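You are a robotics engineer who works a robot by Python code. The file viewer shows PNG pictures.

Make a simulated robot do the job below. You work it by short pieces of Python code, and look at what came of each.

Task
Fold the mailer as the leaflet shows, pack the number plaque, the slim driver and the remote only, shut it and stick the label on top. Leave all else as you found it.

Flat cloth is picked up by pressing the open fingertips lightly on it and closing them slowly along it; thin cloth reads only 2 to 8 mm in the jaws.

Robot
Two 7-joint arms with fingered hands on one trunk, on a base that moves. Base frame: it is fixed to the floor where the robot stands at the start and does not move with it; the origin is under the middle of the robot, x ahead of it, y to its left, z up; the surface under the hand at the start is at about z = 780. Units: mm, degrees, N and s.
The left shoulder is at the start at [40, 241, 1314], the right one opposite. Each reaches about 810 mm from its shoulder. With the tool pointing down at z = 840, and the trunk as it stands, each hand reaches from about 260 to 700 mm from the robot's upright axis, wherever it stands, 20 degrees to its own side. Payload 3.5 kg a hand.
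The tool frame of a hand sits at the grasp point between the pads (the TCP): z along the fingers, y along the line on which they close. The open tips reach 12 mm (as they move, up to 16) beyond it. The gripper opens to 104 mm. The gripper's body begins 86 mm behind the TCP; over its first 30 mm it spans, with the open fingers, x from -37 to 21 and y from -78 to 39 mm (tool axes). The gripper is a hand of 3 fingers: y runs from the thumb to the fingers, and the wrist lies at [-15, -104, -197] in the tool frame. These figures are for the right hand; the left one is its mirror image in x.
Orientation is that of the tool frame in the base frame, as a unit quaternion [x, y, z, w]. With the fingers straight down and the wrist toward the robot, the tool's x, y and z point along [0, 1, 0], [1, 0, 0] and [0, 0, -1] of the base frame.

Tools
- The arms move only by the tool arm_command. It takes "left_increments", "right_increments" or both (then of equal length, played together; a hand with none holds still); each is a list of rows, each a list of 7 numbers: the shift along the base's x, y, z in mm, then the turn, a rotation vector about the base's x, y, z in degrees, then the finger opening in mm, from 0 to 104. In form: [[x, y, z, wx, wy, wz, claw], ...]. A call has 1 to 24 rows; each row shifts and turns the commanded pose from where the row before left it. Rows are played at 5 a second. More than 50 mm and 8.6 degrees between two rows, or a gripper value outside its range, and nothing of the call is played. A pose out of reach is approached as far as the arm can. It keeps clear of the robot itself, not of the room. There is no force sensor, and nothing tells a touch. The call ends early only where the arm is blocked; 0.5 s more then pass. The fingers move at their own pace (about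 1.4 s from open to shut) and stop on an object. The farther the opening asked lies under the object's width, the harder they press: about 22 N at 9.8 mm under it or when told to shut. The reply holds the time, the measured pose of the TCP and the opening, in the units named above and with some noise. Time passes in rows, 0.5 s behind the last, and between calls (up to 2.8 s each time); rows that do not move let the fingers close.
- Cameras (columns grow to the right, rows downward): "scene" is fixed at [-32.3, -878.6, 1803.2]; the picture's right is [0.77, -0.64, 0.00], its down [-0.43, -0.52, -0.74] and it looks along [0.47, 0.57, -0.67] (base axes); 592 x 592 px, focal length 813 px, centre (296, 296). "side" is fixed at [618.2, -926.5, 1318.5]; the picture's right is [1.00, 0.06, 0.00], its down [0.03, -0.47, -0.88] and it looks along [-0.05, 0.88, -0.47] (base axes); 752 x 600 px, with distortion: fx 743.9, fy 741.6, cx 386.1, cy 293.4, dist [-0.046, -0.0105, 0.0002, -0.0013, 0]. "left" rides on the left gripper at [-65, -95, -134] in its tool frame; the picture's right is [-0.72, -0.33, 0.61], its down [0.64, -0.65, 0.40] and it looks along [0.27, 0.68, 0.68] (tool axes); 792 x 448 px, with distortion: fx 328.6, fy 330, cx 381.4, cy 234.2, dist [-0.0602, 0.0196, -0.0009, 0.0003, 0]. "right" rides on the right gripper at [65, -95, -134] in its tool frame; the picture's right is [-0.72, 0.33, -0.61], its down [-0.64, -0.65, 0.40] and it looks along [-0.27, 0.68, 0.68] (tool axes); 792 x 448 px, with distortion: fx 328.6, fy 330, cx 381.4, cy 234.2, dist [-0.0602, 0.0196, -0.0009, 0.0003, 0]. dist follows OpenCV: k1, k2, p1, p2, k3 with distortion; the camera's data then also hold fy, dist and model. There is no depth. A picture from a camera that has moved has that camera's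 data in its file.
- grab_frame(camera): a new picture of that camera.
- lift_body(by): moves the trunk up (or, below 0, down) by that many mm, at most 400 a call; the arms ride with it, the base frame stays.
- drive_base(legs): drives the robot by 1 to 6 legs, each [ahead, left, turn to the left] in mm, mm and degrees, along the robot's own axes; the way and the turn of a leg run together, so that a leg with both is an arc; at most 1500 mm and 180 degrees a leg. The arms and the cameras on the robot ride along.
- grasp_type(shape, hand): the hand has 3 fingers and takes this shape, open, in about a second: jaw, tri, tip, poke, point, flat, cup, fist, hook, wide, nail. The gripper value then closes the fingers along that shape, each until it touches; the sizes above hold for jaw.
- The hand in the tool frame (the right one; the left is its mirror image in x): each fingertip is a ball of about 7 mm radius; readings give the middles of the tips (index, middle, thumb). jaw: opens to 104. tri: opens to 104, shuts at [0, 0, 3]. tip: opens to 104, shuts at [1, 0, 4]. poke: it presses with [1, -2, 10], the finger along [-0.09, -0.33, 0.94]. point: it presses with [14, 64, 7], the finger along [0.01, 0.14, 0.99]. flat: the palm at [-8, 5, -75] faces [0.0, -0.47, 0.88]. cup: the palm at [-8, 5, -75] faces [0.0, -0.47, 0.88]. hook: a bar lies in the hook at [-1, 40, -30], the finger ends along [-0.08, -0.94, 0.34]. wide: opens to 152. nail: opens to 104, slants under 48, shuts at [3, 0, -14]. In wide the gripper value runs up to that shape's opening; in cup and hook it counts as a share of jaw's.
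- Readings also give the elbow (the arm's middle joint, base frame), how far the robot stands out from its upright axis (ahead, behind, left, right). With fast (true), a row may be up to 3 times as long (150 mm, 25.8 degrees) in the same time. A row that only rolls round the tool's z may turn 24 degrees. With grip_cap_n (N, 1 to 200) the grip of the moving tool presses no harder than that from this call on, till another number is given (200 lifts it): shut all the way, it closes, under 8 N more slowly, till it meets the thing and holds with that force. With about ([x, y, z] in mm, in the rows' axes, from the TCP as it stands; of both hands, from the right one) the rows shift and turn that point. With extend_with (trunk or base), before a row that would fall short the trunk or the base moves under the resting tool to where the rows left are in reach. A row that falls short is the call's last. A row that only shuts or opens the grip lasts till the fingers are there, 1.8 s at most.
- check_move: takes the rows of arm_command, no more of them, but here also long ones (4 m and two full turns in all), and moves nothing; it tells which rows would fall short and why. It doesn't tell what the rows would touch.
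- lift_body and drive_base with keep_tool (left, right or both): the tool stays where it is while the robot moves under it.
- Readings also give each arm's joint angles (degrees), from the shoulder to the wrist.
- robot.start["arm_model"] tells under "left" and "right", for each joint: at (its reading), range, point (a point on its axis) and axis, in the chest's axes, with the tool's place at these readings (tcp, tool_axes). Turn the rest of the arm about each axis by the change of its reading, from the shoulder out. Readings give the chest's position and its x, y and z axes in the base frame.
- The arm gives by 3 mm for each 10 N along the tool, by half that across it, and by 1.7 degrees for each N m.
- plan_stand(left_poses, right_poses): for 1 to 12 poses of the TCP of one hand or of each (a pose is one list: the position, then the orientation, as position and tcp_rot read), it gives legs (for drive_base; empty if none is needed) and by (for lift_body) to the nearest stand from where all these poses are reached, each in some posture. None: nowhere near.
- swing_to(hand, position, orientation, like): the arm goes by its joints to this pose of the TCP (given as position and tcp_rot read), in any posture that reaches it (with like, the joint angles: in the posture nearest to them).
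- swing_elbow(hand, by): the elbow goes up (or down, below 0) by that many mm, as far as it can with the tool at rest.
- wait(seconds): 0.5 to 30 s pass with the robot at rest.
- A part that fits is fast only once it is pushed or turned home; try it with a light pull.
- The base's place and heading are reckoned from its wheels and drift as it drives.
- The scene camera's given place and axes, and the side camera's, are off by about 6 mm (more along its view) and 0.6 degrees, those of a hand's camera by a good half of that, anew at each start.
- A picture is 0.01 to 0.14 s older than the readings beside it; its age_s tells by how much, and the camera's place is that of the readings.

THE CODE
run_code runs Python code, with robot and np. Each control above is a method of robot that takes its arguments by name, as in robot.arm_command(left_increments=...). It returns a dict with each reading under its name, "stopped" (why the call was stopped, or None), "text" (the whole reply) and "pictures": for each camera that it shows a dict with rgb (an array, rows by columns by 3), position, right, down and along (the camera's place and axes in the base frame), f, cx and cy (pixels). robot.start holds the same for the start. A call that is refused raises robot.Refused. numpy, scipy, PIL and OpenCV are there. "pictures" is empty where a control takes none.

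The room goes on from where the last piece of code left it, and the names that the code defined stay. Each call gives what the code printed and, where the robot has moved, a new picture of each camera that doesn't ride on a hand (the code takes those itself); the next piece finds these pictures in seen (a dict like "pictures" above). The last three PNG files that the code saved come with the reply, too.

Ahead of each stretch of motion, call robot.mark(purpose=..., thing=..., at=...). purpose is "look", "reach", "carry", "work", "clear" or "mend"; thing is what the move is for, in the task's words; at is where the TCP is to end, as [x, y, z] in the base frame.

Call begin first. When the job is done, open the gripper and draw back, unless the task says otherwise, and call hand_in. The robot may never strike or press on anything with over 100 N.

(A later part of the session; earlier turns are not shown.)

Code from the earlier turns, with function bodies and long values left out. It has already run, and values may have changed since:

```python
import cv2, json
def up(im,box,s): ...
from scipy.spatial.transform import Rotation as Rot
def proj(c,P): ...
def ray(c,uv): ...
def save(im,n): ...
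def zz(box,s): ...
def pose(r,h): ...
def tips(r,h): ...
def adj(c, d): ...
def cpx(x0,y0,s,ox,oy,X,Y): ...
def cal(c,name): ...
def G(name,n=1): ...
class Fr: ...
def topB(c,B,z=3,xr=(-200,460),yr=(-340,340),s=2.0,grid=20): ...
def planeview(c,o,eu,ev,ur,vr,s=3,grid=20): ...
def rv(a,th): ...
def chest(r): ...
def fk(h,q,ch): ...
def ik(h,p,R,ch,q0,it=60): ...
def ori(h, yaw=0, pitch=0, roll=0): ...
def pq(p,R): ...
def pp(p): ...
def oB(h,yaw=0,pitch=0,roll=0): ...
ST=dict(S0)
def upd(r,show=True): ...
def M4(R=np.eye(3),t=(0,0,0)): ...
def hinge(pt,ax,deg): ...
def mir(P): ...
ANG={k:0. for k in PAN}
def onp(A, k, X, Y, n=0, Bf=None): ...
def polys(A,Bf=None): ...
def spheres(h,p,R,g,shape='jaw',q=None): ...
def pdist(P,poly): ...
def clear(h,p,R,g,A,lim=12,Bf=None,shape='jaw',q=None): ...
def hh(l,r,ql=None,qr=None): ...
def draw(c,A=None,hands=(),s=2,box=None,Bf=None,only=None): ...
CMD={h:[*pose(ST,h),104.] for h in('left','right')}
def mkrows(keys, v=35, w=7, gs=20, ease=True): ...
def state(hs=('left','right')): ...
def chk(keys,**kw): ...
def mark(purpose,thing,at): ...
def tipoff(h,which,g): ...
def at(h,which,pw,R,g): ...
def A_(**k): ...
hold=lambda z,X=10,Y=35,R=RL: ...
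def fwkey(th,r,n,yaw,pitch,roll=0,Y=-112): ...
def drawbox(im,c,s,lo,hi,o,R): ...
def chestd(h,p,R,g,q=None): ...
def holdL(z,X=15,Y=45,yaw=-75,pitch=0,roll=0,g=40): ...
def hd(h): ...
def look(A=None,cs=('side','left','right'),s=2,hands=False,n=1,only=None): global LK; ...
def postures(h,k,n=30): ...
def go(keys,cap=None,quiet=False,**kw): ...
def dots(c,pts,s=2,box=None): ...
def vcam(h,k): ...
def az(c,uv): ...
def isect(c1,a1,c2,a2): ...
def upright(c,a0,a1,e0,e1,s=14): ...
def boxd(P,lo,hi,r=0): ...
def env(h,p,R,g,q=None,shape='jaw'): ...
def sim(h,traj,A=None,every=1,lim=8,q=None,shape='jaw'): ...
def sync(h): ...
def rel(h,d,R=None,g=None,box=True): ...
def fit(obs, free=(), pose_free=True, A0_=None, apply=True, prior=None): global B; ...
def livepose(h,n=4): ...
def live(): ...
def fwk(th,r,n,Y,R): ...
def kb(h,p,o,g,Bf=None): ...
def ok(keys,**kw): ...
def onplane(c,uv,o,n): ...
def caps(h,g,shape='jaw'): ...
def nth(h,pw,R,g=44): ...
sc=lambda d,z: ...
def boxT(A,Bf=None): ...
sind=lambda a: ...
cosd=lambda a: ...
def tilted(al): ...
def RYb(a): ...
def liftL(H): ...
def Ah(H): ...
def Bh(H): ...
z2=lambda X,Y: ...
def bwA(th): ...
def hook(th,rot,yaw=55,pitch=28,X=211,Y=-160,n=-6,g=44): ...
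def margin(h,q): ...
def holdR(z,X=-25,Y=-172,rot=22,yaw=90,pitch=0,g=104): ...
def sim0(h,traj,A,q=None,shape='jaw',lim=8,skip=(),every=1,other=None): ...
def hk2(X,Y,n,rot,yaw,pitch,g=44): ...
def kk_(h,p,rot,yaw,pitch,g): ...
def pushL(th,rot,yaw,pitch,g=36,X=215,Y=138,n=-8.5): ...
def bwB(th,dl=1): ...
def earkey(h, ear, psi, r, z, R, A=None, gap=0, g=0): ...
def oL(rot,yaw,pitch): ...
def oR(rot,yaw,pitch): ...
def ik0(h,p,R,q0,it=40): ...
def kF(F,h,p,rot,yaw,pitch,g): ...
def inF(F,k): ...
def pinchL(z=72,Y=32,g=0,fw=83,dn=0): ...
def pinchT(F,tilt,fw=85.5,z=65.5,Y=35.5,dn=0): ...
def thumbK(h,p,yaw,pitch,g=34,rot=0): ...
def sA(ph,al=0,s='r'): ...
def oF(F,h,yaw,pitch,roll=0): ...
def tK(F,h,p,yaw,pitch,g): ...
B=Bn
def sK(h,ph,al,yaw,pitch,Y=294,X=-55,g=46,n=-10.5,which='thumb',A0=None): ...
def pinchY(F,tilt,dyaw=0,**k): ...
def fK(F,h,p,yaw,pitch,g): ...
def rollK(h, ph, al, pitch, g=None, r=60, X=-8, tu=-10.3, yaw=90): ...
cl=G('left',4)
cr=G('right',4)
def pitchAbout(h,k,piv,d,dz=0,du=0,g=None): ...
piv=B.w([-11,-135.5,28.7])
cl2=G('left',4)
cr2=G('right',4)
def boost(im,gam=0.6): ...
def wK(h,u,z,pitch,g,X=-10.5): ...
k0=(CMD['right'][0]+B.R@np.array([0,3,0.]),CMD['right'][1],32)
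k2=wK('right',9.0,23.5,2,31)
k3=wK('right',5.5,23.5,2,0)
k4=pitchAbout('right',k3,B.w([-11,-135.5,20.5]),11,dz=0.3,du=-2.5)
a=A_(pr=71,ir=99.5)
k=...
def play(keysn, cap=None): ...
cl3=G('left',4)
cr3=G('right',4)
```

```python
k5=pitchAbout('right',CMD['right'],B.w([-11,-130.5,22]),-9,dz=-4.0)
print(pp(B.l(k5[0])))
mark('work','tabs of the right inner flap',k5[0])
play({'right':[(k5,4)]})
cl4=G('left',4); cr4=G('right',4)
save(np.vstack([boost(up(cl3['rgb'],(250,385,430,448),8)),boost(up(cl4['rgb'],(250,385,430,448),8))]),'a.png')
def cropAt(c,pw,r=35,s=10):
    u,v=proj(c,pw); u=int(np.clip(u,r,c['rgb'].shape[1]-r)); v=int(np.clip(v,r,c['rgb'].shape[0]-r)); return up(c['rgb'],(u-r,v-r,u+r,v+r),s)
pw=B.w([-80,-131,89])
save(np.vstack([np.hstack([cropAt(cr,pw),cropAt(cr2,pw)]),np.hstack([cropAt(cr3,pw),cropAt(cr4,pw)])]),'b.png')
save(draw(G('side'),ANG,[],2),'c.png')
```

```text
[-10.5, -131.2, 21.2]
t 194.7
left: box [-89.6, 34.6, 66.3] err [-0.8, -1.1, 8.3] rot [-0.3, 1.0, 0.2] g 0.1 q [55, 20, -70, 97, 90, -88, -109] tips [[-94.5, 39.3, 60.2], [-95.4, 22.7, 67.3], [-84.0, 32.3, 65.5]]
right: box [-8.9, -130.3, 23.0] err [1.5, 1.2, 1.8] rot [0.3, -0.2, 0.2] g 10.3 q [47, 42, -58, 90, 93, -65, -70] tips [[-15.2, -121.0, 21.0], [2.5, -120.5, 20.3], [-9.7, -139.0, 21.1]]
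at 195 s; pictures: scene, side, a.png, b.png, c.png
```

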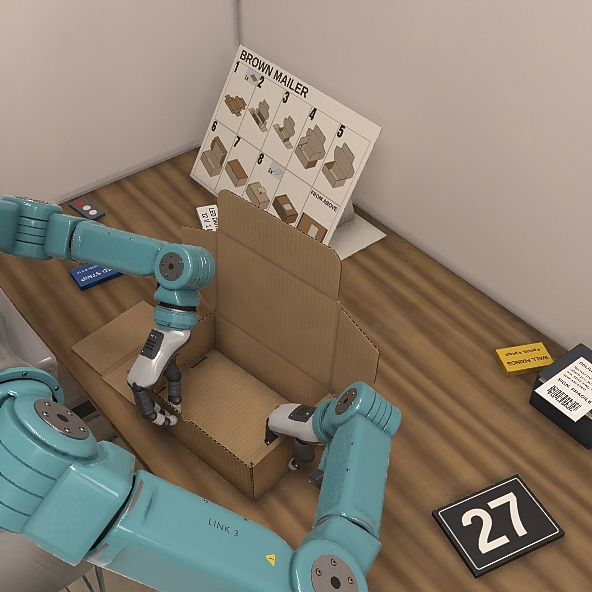

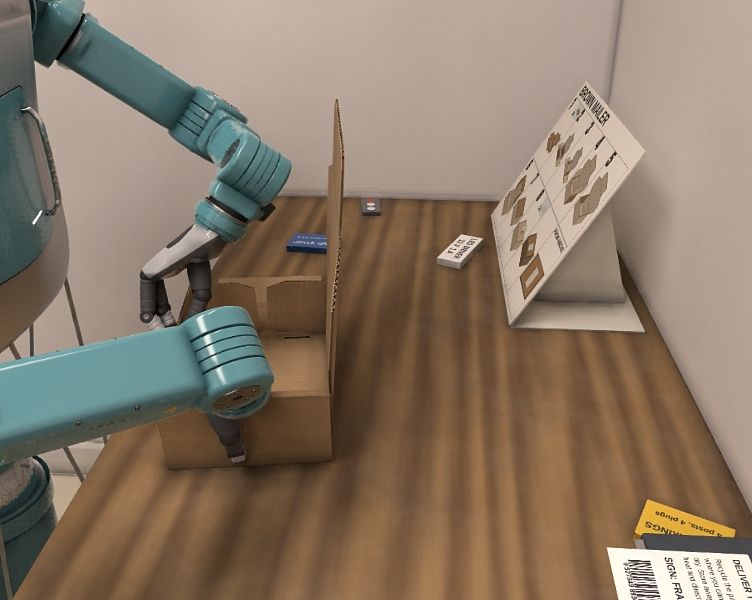

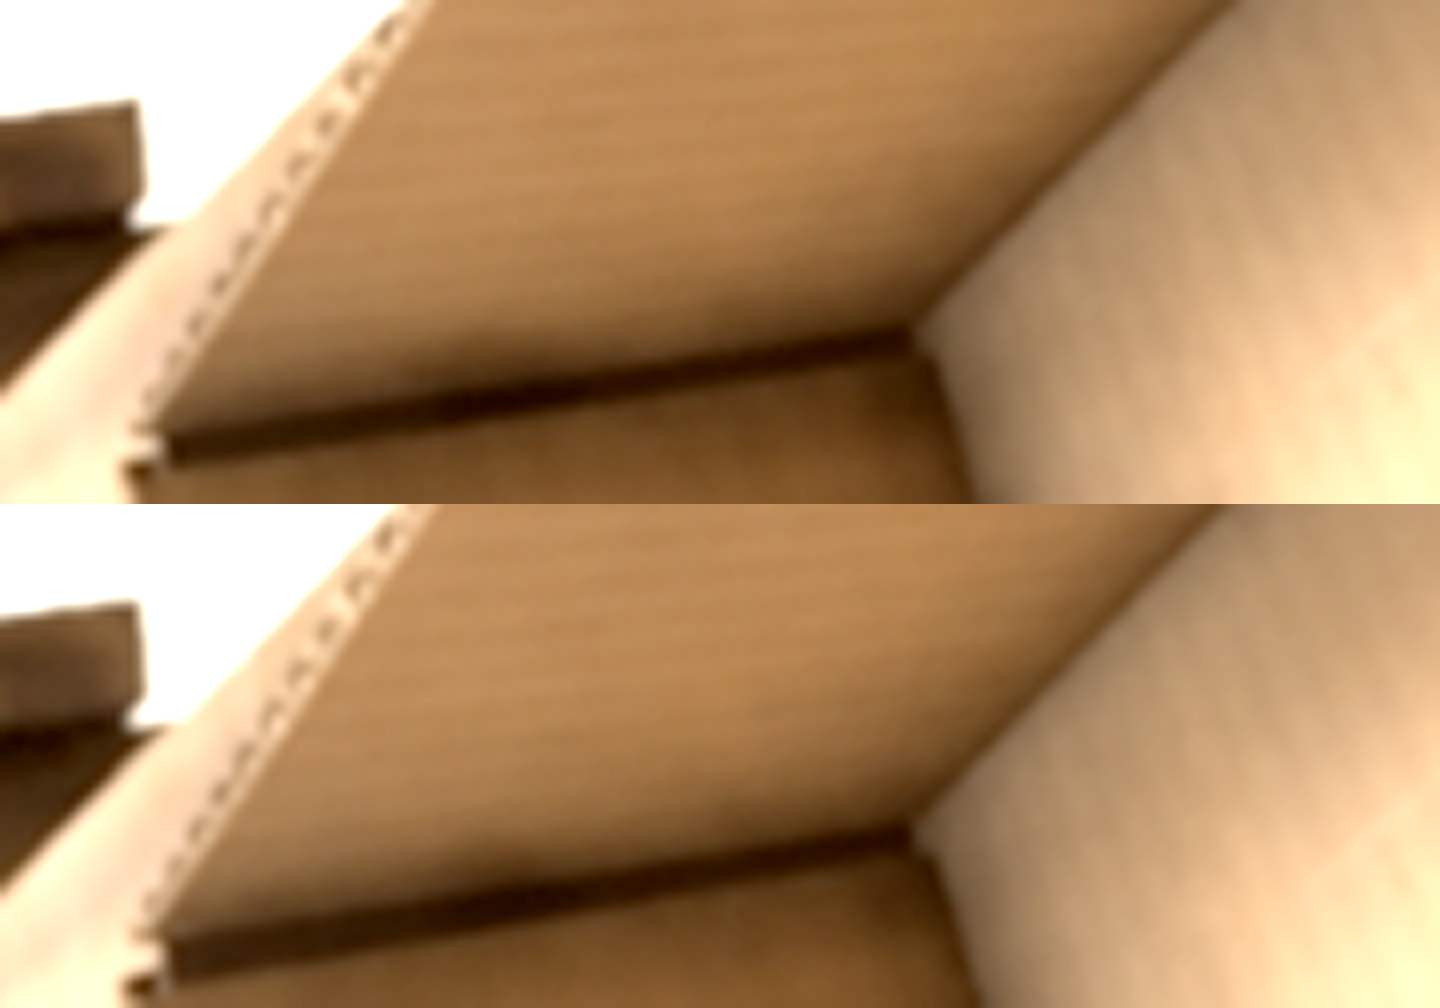

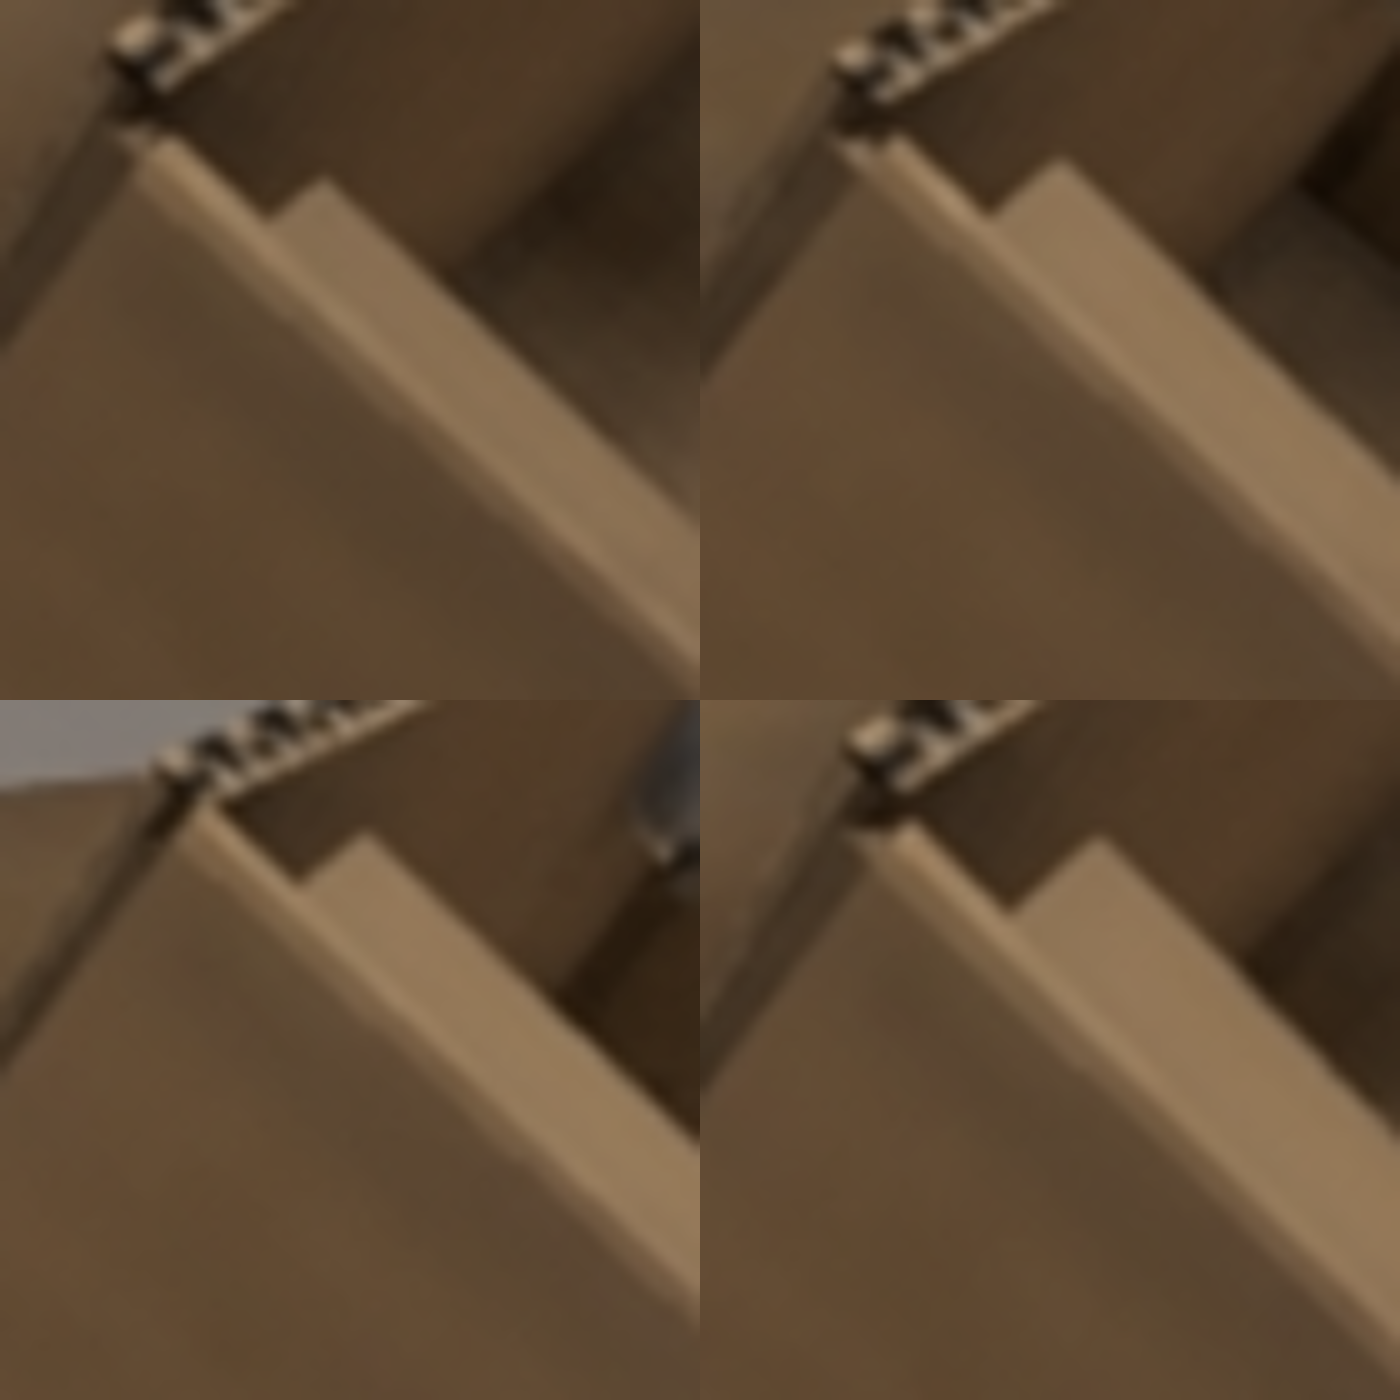

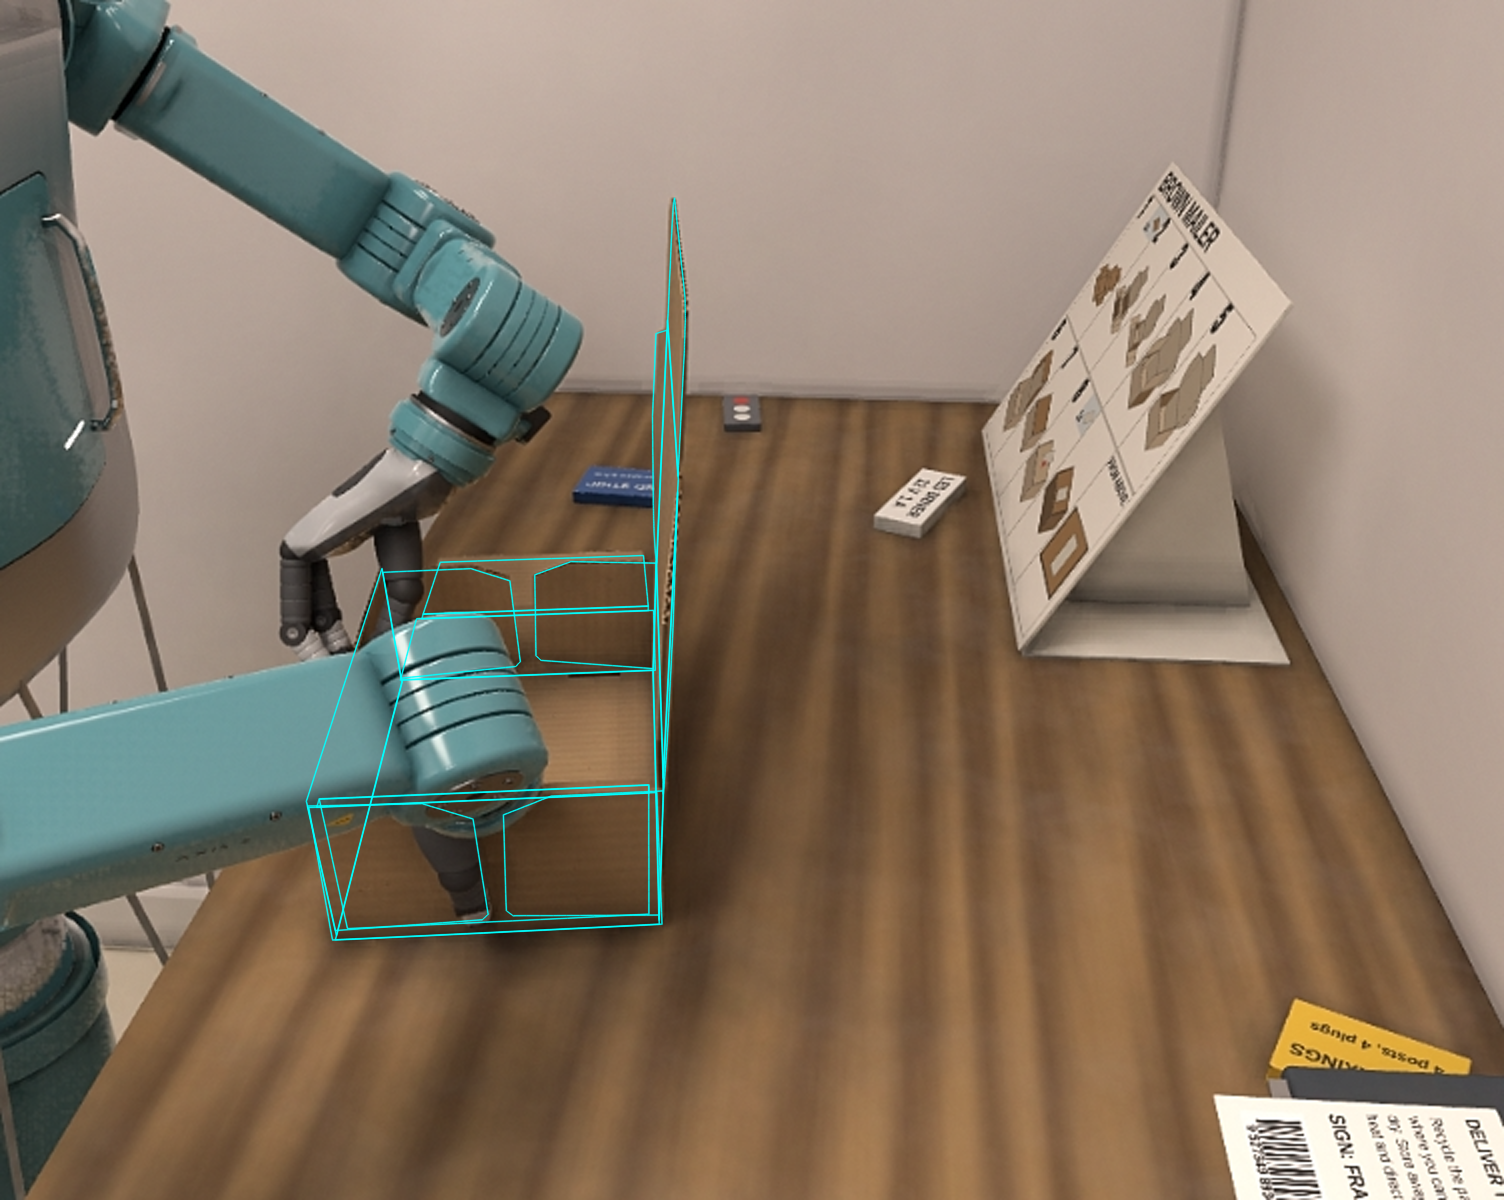

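```python
def hitX(c,uv,X):
    o=B.l(np.array(c['position'])); d=B.R.T@ray(c,uv); return o+d*(X-o[0])/d[0]
for c,pts in zip((cr,cr2,cr3,cr4),([(325,178),(268,222),(175,135)],[(363,158),(290,218),(198,135)],[(368,132),(300,182),(208,100)],[(403,137),(310,215),(208,120)])):
    u,v=proj(c,pw); u=int(u);v=int(v)
    P=[hitX(c,(u-35+(a+.5)/10-.5,v-35+(b+.5)/10-.5),X) for (a,b),X in zip(pts,(-84,-84,-88))]
    print([pp(p) for p in P],'cam',pp(B.l(np.array(c['position']))))
    # assume the wall's top corner is right; use the long edges' angular gap instead
    print('   far-junction',pp(P[0]-P[1]))
save(up(cr4['rgb'],(250,60,620,420),4),'a.png')
```

```text
[[-84.0, -138.8, 98.3], [-84.0, -143.9, 98.8], [-88.0, -142.4, 97.8]] cam [-73.7, -236.3, 157.2]
   far-junction [0.0, 5.1, -0.5]
[[-84.0, -136.7, 97.0], [-84.0, -143.2, 96.4], [-88.0, -142.7, 96.0]] cam [-73.5, -250.5, 143.7]
   far-junction [0.0, 6.5, 0.7]
[[-84.0, -138.7, 97.7], [-84.0, -144.9, 96.9], [-88.0, -143.6, 96.2]] cam [-71.1, -254.5, 135.2]
   far-junction [0.0, 6.2, 0.8]
[[-84.0, -124.7, 92.7], [-84.0, -132.1, 92.2], [-88.0, -134.4, 93.3]] cam [-72.4, -234.1, 150.2]
   far-junction [0.0, 7.4, 0.5]
at 195 s; pictures: a.png
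```

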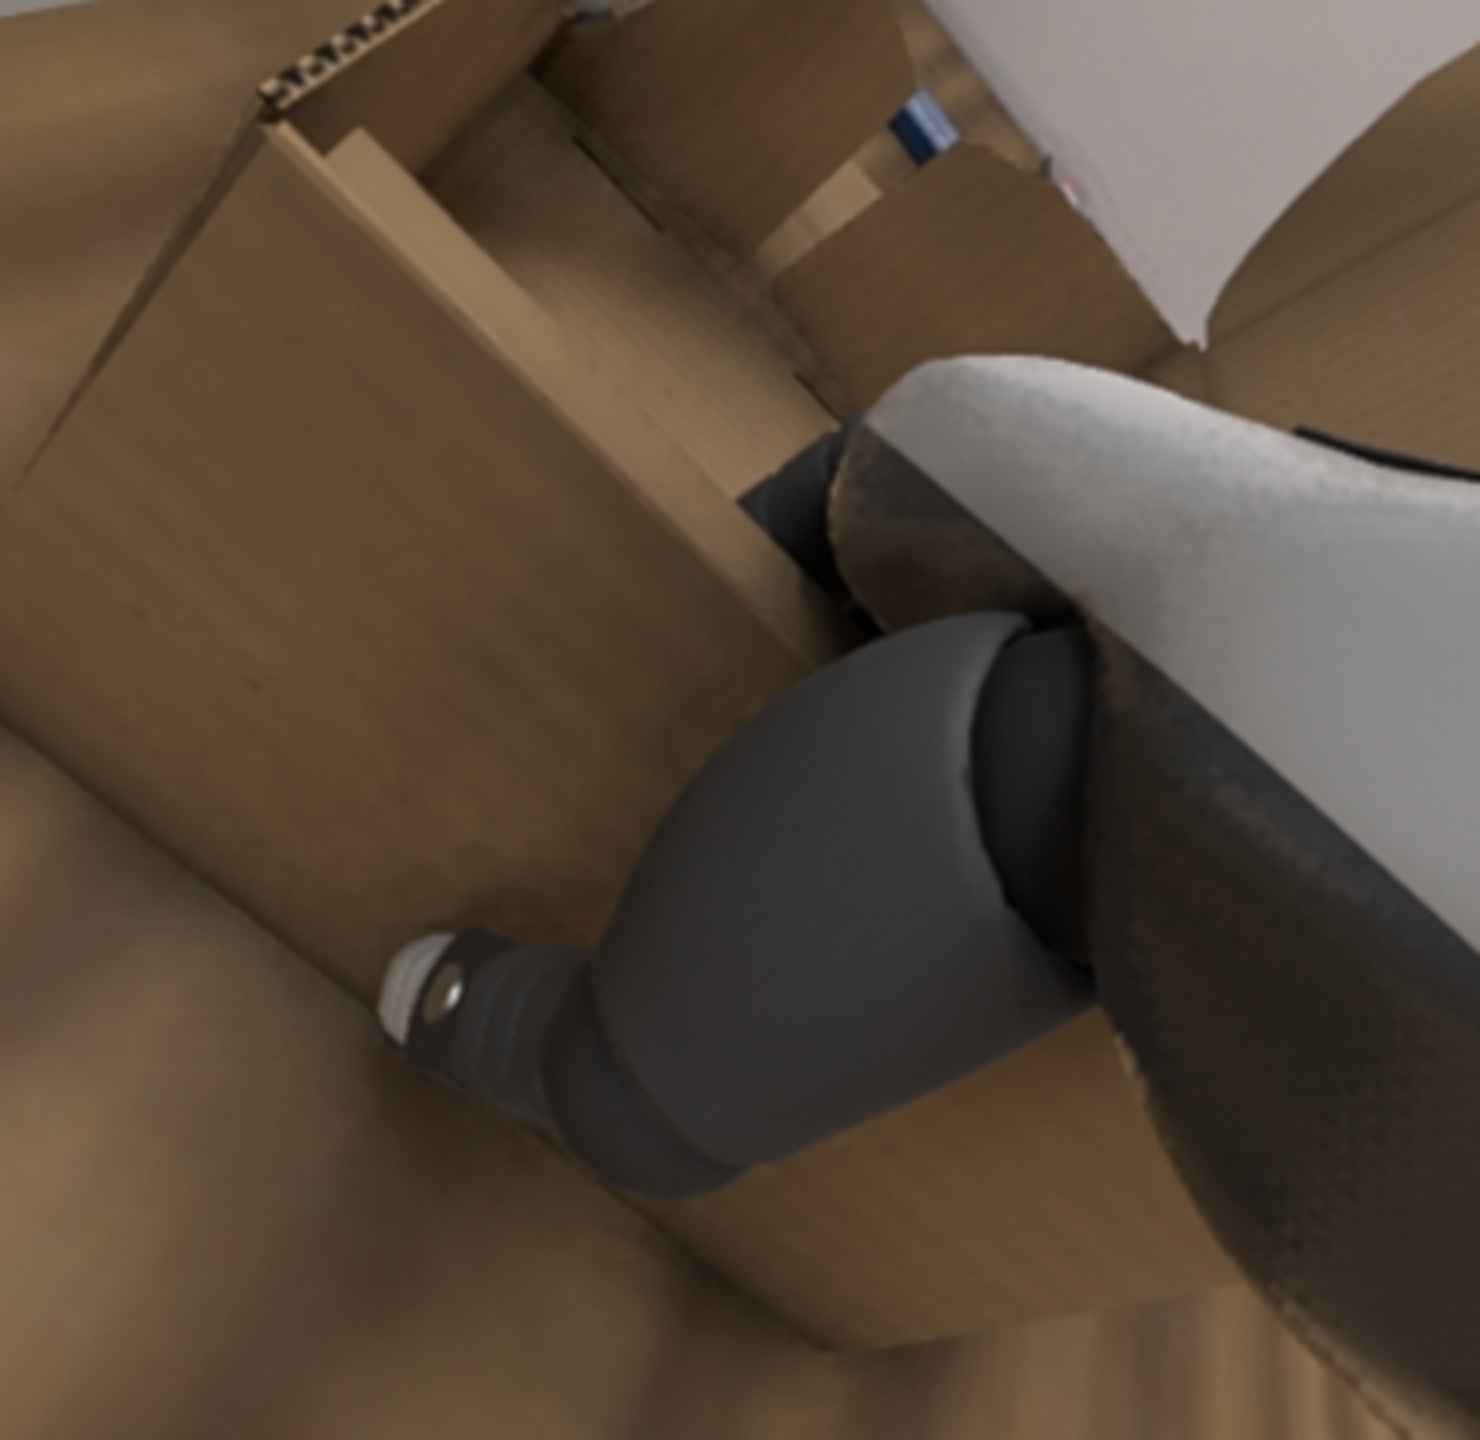

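```python
def profile(c,X0,X1,Y0=-134,z0=89,span=9,n=181):
    # profile across the wall top, in mm perpendicular to the line of sight
    out=[]
    for X in np.linspace(X0,X1,25):
        o=B.l(np.array(c['position'])); d=np.array([0,Y0-o[1],z0-o[2]]); d/=np.linalg.norm(d); nrm=np.array([0,-d[2],d[1]]); nrm*=np.sign(nrm[2])
        t=np.linspace(-span,span,n); P=np.array([B.w(np.array([X,Y0,z0])+tt*nrm) for tt in t]); uv=proj(c,P).astype(np.float32)
        out.append(cv2.remap(c['rgb'].astype(np.float32),uv[None,:,0],uv[None,:,1],cv2.INTER_CUBIC)[0])
    return t,np.array(out),np.degrees(np.arctan2(-d[2],abs(d[1])))
ims=[]
for c in (cr,cr2,cr3,cr4):
    t,o,el=profile(c,-100,-50,span=12,n=241); ims.append(cv2.resize(np.clip(o*1.4,0,255).astype(np.uint8),(241*5,250),interpolation=cv2.INTER_LINEAR)); 
    t,o,el=profile(c,-76,-66,span=12,n=241); g=o.mean((0,2)); dg=np.gradient(g)
    from scipy.signal import find_peaks
    print(round(el,1),'rise',[(round(t[i],1),round(dg[i],1)) for i in find_peaks(dg,height=.3)[0]],'fall',[(round(t[i],1),round(dg[i],1)) for i in find_peaks(-dg,height=.3)[0]])
im=np.ascontiguousarray(np.vstack(ims))
for mm in range(-12,13): cv2.line(im,(int((mm+12)*50+2),0),(int((mm+12)*50+2),12),(0,255,255),1)
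save(im,'a.png')
```

```text
33.7 rise [(np.float64(0.9), np.float32(2.9)), (np.float64(1.9), np.float32(5.1)), (np.float64(3.4), np.float32(0.4)), (np.float64(6.2), np.float32(0.8))] fall [(np.float64(2.6), np.float32(-1.0)), (np.float64(5.5), np.float32(-7.2)), (np.float64(7.0), np.float32(-0.6)), (np.float64(8.8), np.float32(-0.6)), (np.float64(10.3), np.float32(-0.6)), (np.float64(11.4), np.float32(-0.4))]
25.2 rise [(np.float64(1.2), np.float32(2.9)), (np.float64(2.1), np.float32(4.8)), (np.float64(3.5), np.float32(0.3)), (np.float64(5.6), np.float32(0.3)), (np.float64(7.2), np.float32(0.7)), (np.float64(11.1), np.float32(0.7))] fall [(np.float64(2.9), np.float32(-0.7)), (np.float64(5.0), np.float32(-0.3)), (np.float64(6.5), np.float32(-9.2)), (np.float64(7.8), np.float32(-0.4)), (np.float64(8.7), np.float32(-0.4)), (np.float64(10.5), np.float32(-2.8))]
21.0 rise [(np.float64(2.3), np.float32(2.9)), (np.float64(3.2), np.float32(4.9)), (np.float64(6.3), np.float32(0.3)), (np.float64(8.0), np.float32(0.9))] fall [(np.float64(3.9), np.float32(-0.6)), (np.float64(7.2), np.float32(-12.7))]
31.4 rise [(np.float64(1.8), np.float32(3.4)), (np.float64(2.7), np.float32(5.5)), (np.float64(11.4), np.float32(0.4))] fall [(np.float64(-1.8), np.float32(-0.3)), (np.float64(3.4), np.float32(-0.8)), (np.float64(5.8), np.float32(-0.3)), (np.float64(7.6), np.float32(-10.4)), (np.float64(8.6), np.float32(-0.4)), (np.float64(9.7), np.float32(-0.5))]
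at 195 s; pictures: a.png
```

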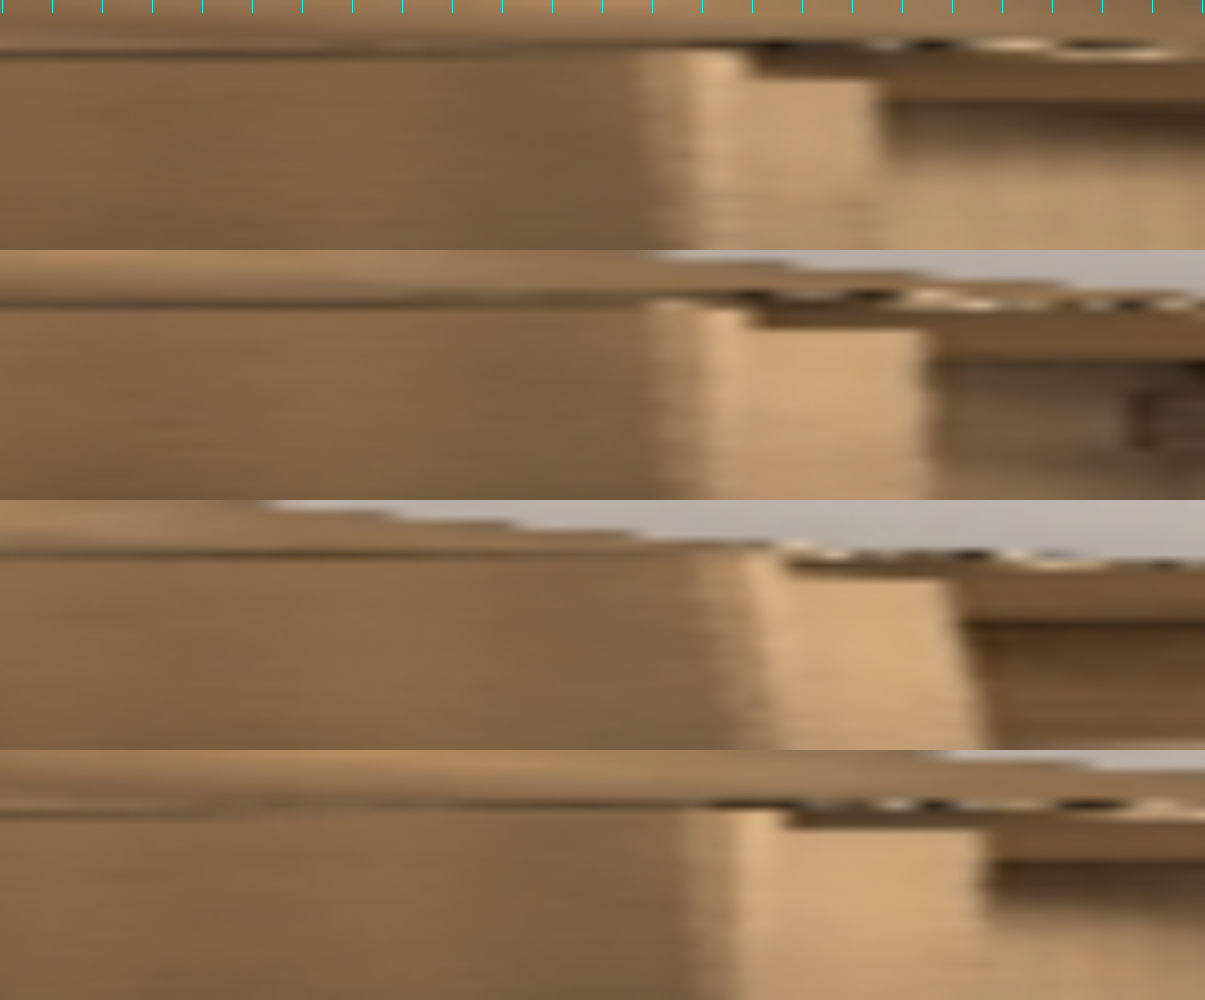

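```python
ANG.update(pr=86,ir=94,fw=88)
def tKs(h,p,yaw,pitch,g): return at(h,'thumb',B.w(p),oB(h,yaw,pitch),g)
p0=CMD['left']
L1=(p0[0]+[0,0,9],p0[1],26)
L2=(B.w([-87,42,118]),oB('left',-172,0,16),34)
L3=(B.w([-62,150,135]),oB('left',-128,16,6),44)
L4=tKs('left',(-40,322,100),-94,38,46)
L5=tKs('left',(-40,340,62),-88,45,46)
L6=tKs('left',(-40,338,15),-88,46,46)
L7=tKs('left',(-40,305,14),-88,46,46)
rows,traj=mkrows({'left':[L1,L2,L3,L4,L5,L6,L7]},v=[10,28,42,42,30,24,16],w=7)
q=sim0('left',traj['left'],A_(rx=4,dz=9.4),every=1,other=[CMD['right']]*40)
print(B.l(onp(A_(rx=4,dz=9.4),'il',0,314.5,0)),B.l(onp(A_(rx=4,dz=9.4),'base',0,-134,0)))
```

```text
1 [-89, 35, 60] [55, 20, -71, 98, 89, -88, -109] 0 elb [287, 151, 1021] {} {'fw:thumb': 4.8, 'fw:index': 6.0, 'fw:middle': 6.1} 
2 [-89, 36, 71] [56, 20, -70, 99, 90, -88, -108] 0 elb [289, 152, 1025] {} {} 
3 [-88, 39, 105] [58, 21, -68, 102, 93, -90, -99] 0 elb [297, 155, 1036] {} {} 
4 [-86, 44, 120] [59, 22, -66, 103, 95, -90, -92] 0 elb [298, 161, 1040] {} {} 
5 [-84, 54, 125] [58, 24, -64, 104, 96, -89, -88] 0 elb [293, 173, 1040] {} {} 
6 [-80, 68, 128] [57, 27, -62, 106, 98, -88, -84] 0 elb [284, 190, 1040] {} {} 
7 [-75, 85, 131] [55, 32, -60, 107, 100, -85, -80] 0 elb [272, 211, 1040] {} {} 
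8 [-71, 104, 133] [52, 36, -57, 109, 102, -83, -77] 0 elb [256, 234, 1041] {} {} 
9 [-66, 125, 134] [49, 42, -54, 110, 105, -80, -76] 0 elb [238, 256, 1044] {} {} 
10 [-63, 146, 135] [46, 47, -51, 112, 107, -77, -75] 0 elb [216, 278, 1048] {} {} 
11 [-59, 168, 135] [42, 52, -48, 113, 111, -73, -77] 0 elb [192, 299, 1056] {} {} 
12 [-56, 194, 134] [36, 58, -44, 113, 116, -69, -81] 0 elb [165, 320, 1067] {} {} 
13 [-52, 223, 132] [29, 64, -39, 111, 124, -66, -87] 0 elb [137, 337, 1082] {} {} 
14 [-48, 251, 130] [21, 69, -35, 108, 133, -63, -95] 0 elb [115, 350, 1098] {} {} 
15 [-44, 277, 126] [14, 73, -31, 104, 143, -63, -103] 0 elb [98, 357, 1110] {} {} 
16 [-42, 298, 121] [7, 74, -29, 100, 152, -64, -109] 0 elb [88, 360, 1115] {} {} 
17 [-40, 317, 99] [2, 71, -27, 92, 159, -67, -118] 0 elb [78, 354, 1099] {} {} 
18 [-39, 320, 71] [3, 66, -28, 85, 157, -71, -121] 0 elb [78, 342, 1072] {} {} 
19 [-39, 319, 44] [6, 61, -31, 79, 155, -74, -123] 0 elb [83, 330, 1050] {} {} 
20 [-39, 315, 39] [6, 60, -31, 78, 154, -73, -123] 0 elb [84, 327, 1046] {} {'table:thumb': 6.5} 
21 [-39, 299, 38] [6, 59, -32, 81, 153, -71, -122] 0 elb [84, 324, 1042] {} {'il:thumb': 7.5, 'table:thumb': 6.0} 
22 [-39, 286, 38] [6, 58, -32, 82, 153, -68, -121] 0 elb [85, 322, 1039] {} {'il:thumb': -3.1, 'table:thumb': 5.9} 
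[-2.39612031e-16  3.13733894e+02  3.28384110e+01] [-5.41431786e-15 -1.33673583e+02  1.55263252e+00]
at 195 s; pictures: none, as the robot has not moved
```

```python
L4=tKs('left',(-40,322,105),-97,38,46)
L5=tKs('left',(-40,342,72),-92,45,46)
R0=tuple(CMD['right']); piv=B.w([-10,-135.5,0])
R1=pitchAbout('right',R0,piv,2,dz=0.5); R2=pitchAbout('right',R0,piv,9,dz=1.0)
keys={'left':[L1,L2,L3,L4,L5],'right':[R0,R0,R1,R2,R2]}; vv=[10,28,42,42,28]
if ok(keys,v=vv,w=7):
    mark('reach','left side wall of the mailer',L5[0])
    go(keys,v=vv,w=7)
    look(A_(rx=4,dz=9.4),cs=('scene','side','left'))
```

```text
t 198.8 18 rows
left: box [-40.9, 323.7, 95.4] err [-0.4, 1.4, -0.2] rot [-0.8, 0.1, 0.1] g 45.0 q [2, 64, -21, 86, 152, -76, -114] tips [[-46.9, 299.6, 113.7], [-29.6, 298.6, 113.2], [-39.9, 343.5, 70.9]]
right: box [-10.3, -134.4, 22.2] err [0.2, 0.2, -0.4] rot [0.1, 0.2, 0.2] g 10.6 q [43, 42, -54, 84, 104, -66, -80] tips [[-14.7, -124.8, 22.0], [1.5, -123.7, 21.5], [-10.2, -143.4, 19.5]]
at 199 s; pictures: scene, side, a.png, b.png, c.png
```

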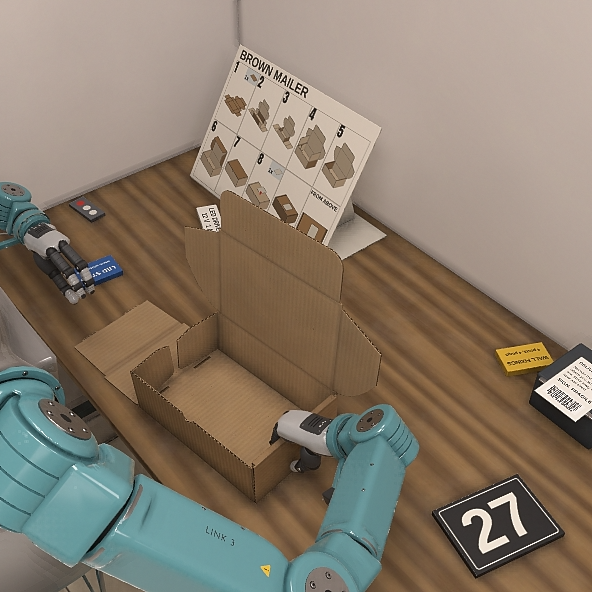

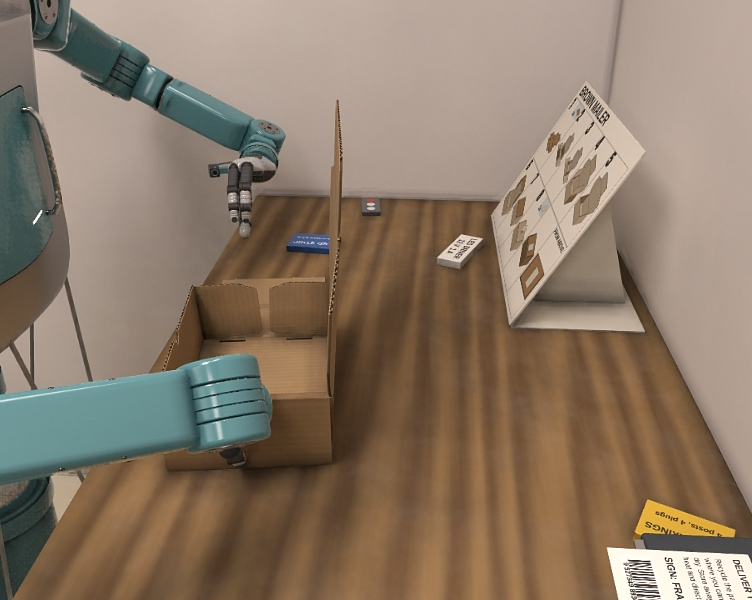

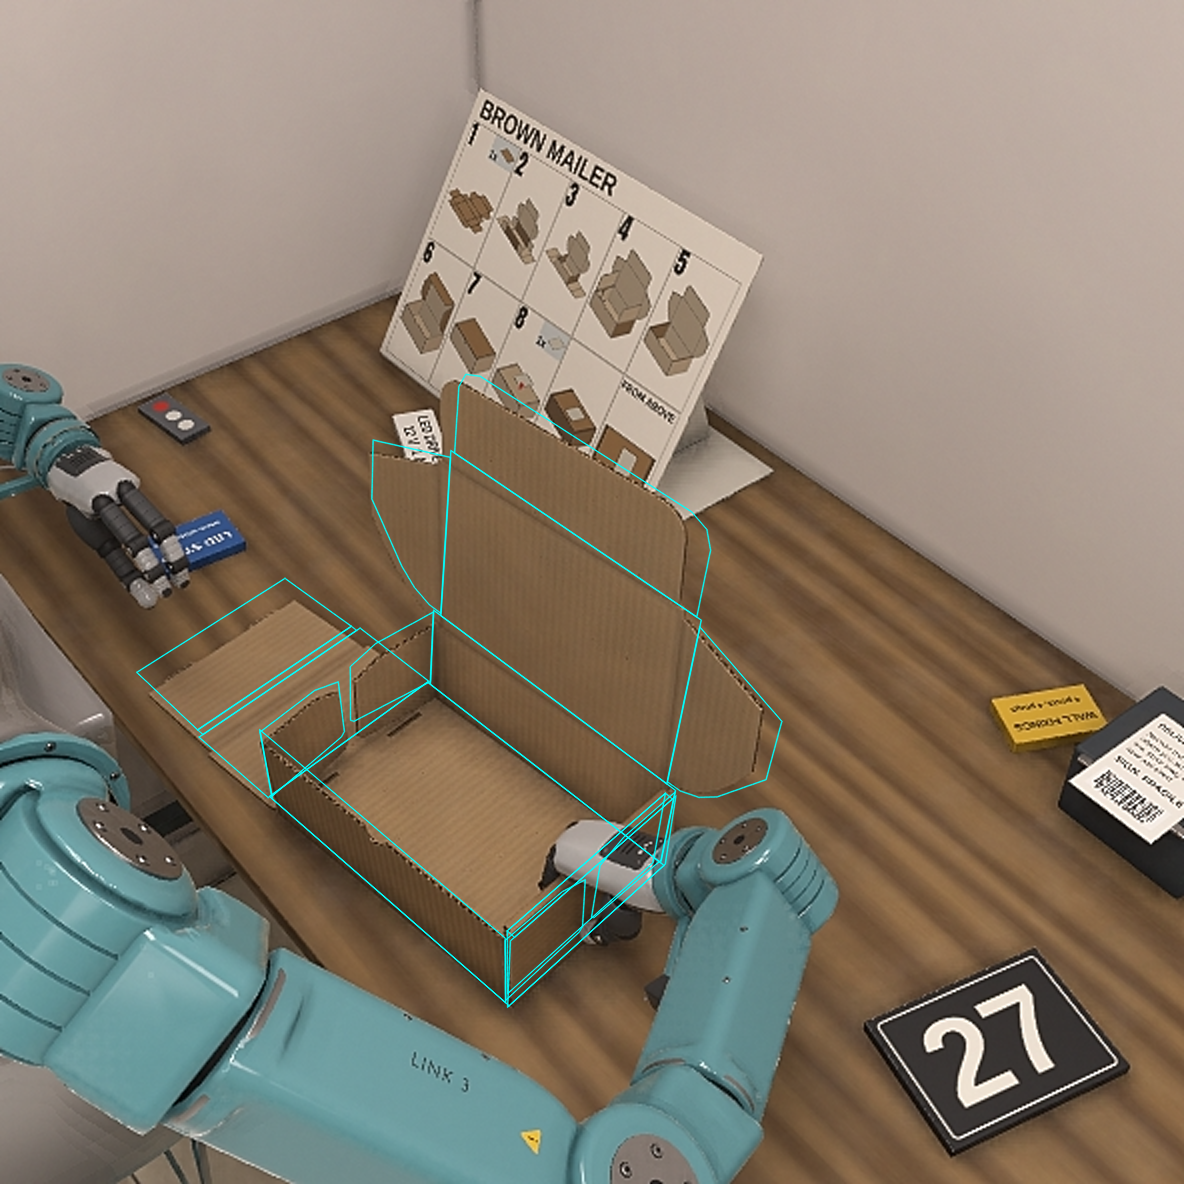

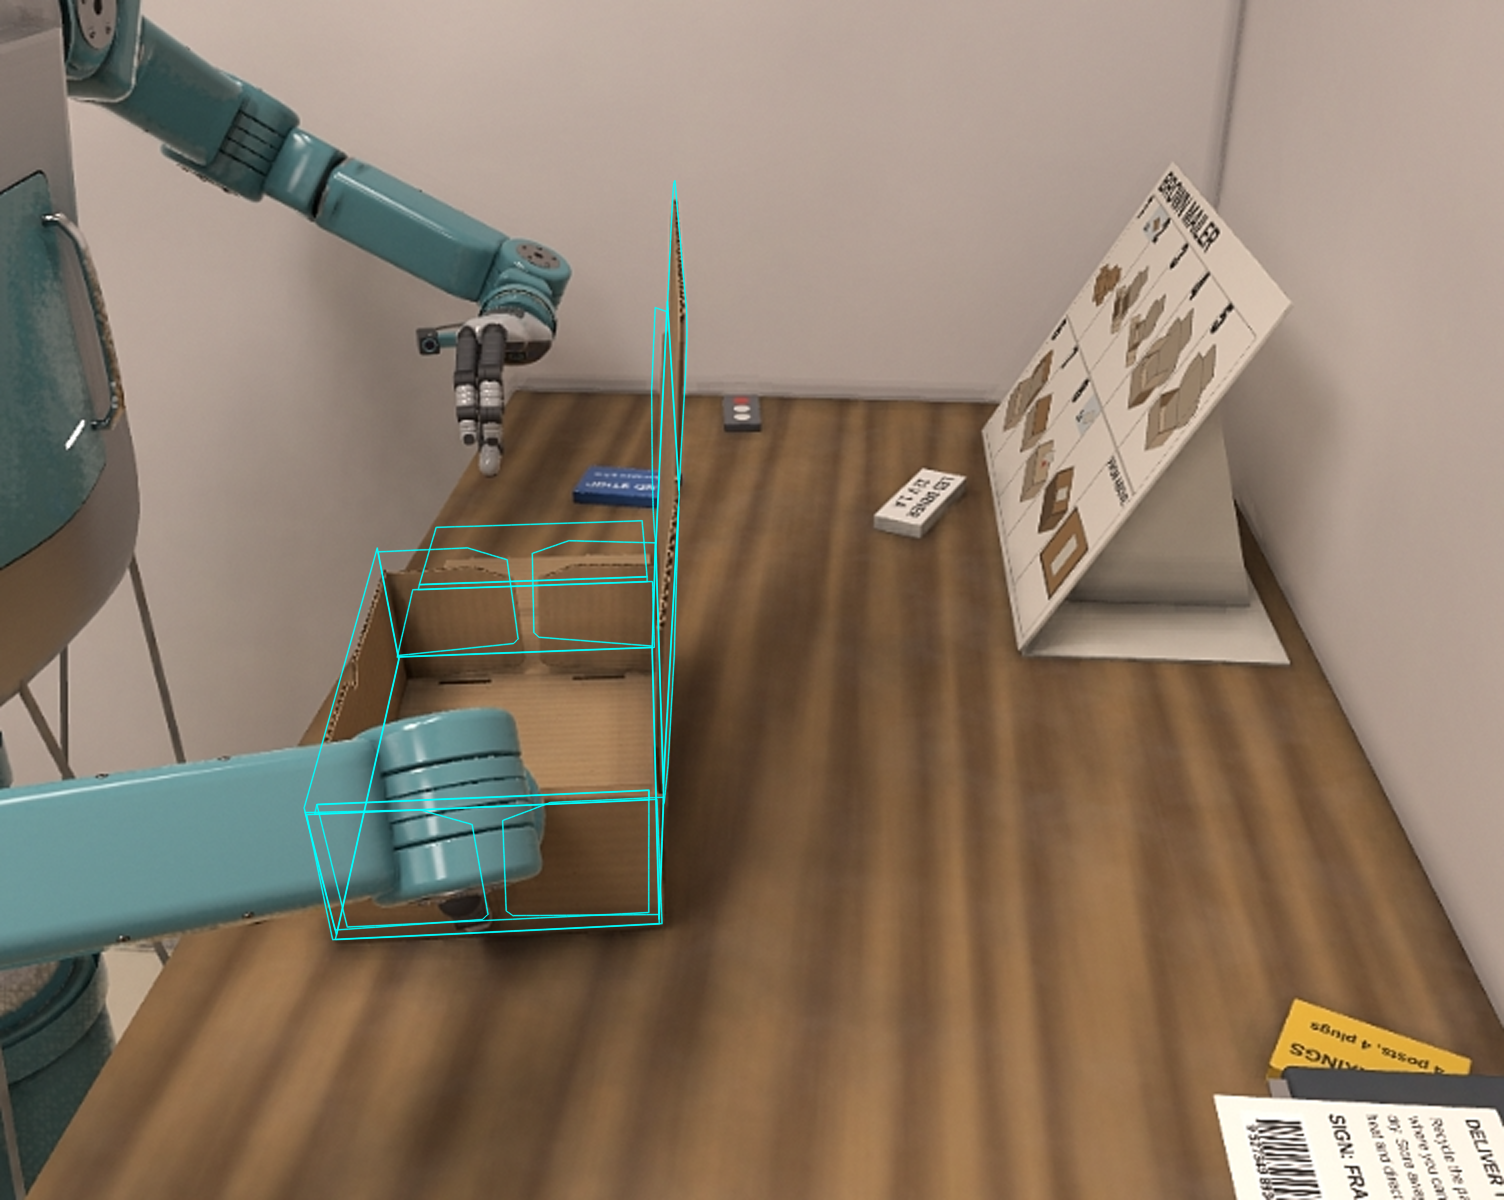

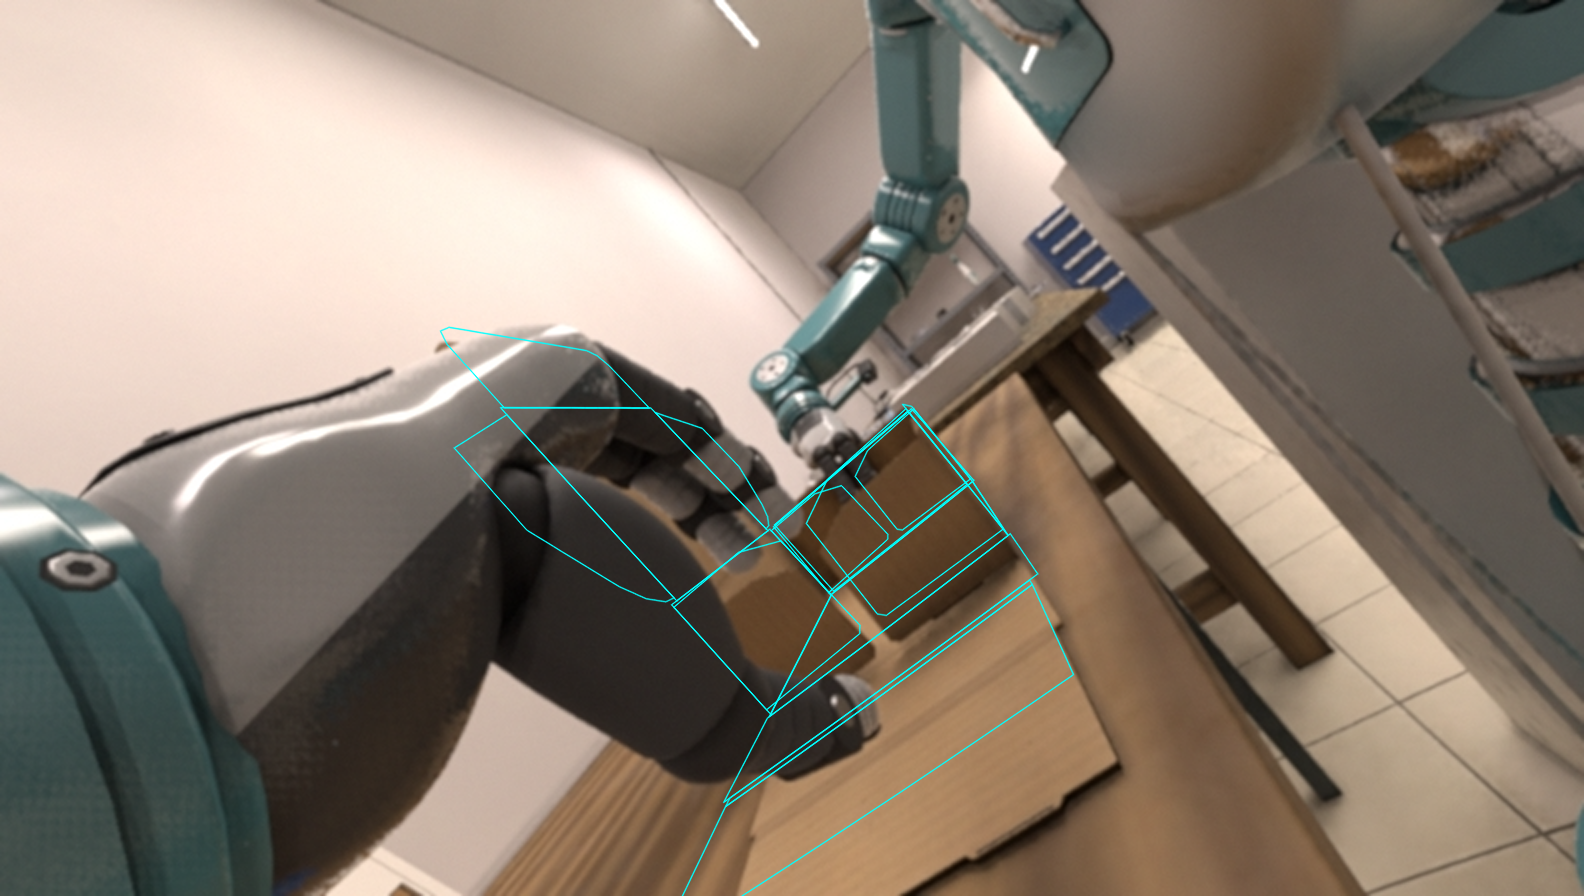

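```python
piv=B.w([-10,-138.5,0])
R3=pitchAbout('right',tuple(CMD['right']),piv,7,dz=0)
L6=tKs('left',(-40,340,16),-92,46,46)
mark('reach','left side wall of the mailer',L6[0])
go({'left':[L6],'right':[R3]},v=16,w=2)
look(A_(rx=4,dz=9.4),cs=('scene','side','left'))
```

```text
t 200.6 5 rows
left: box [-41.7, 323.2, 38.5] err [-1.4, 2.3, -1.5] rot [-0.5, 0.3, -0.0] g 45.0 q [4, 52, -18, 74, 141, -84, -115] tips [[-47.7, 299.4, 57.1], [-30.4, 298.3, 56.6], [-40.6, 342.7, 13.8]]
right: box [-8.9, -136.2, 22.2] err [1.4, 1.4, -0.8] rot [-0.5, -0.1, 0.1] g 11.4 q [41, 41, -50, 79, 110, -69, -88] tips [[-15.3, -126.2, 22.6], [1.5, -125.7, 22.2], [-10.2, -144.8, 18.3]]
at 201 s; pictures: scene, side, a.png, b.png, c.png
```

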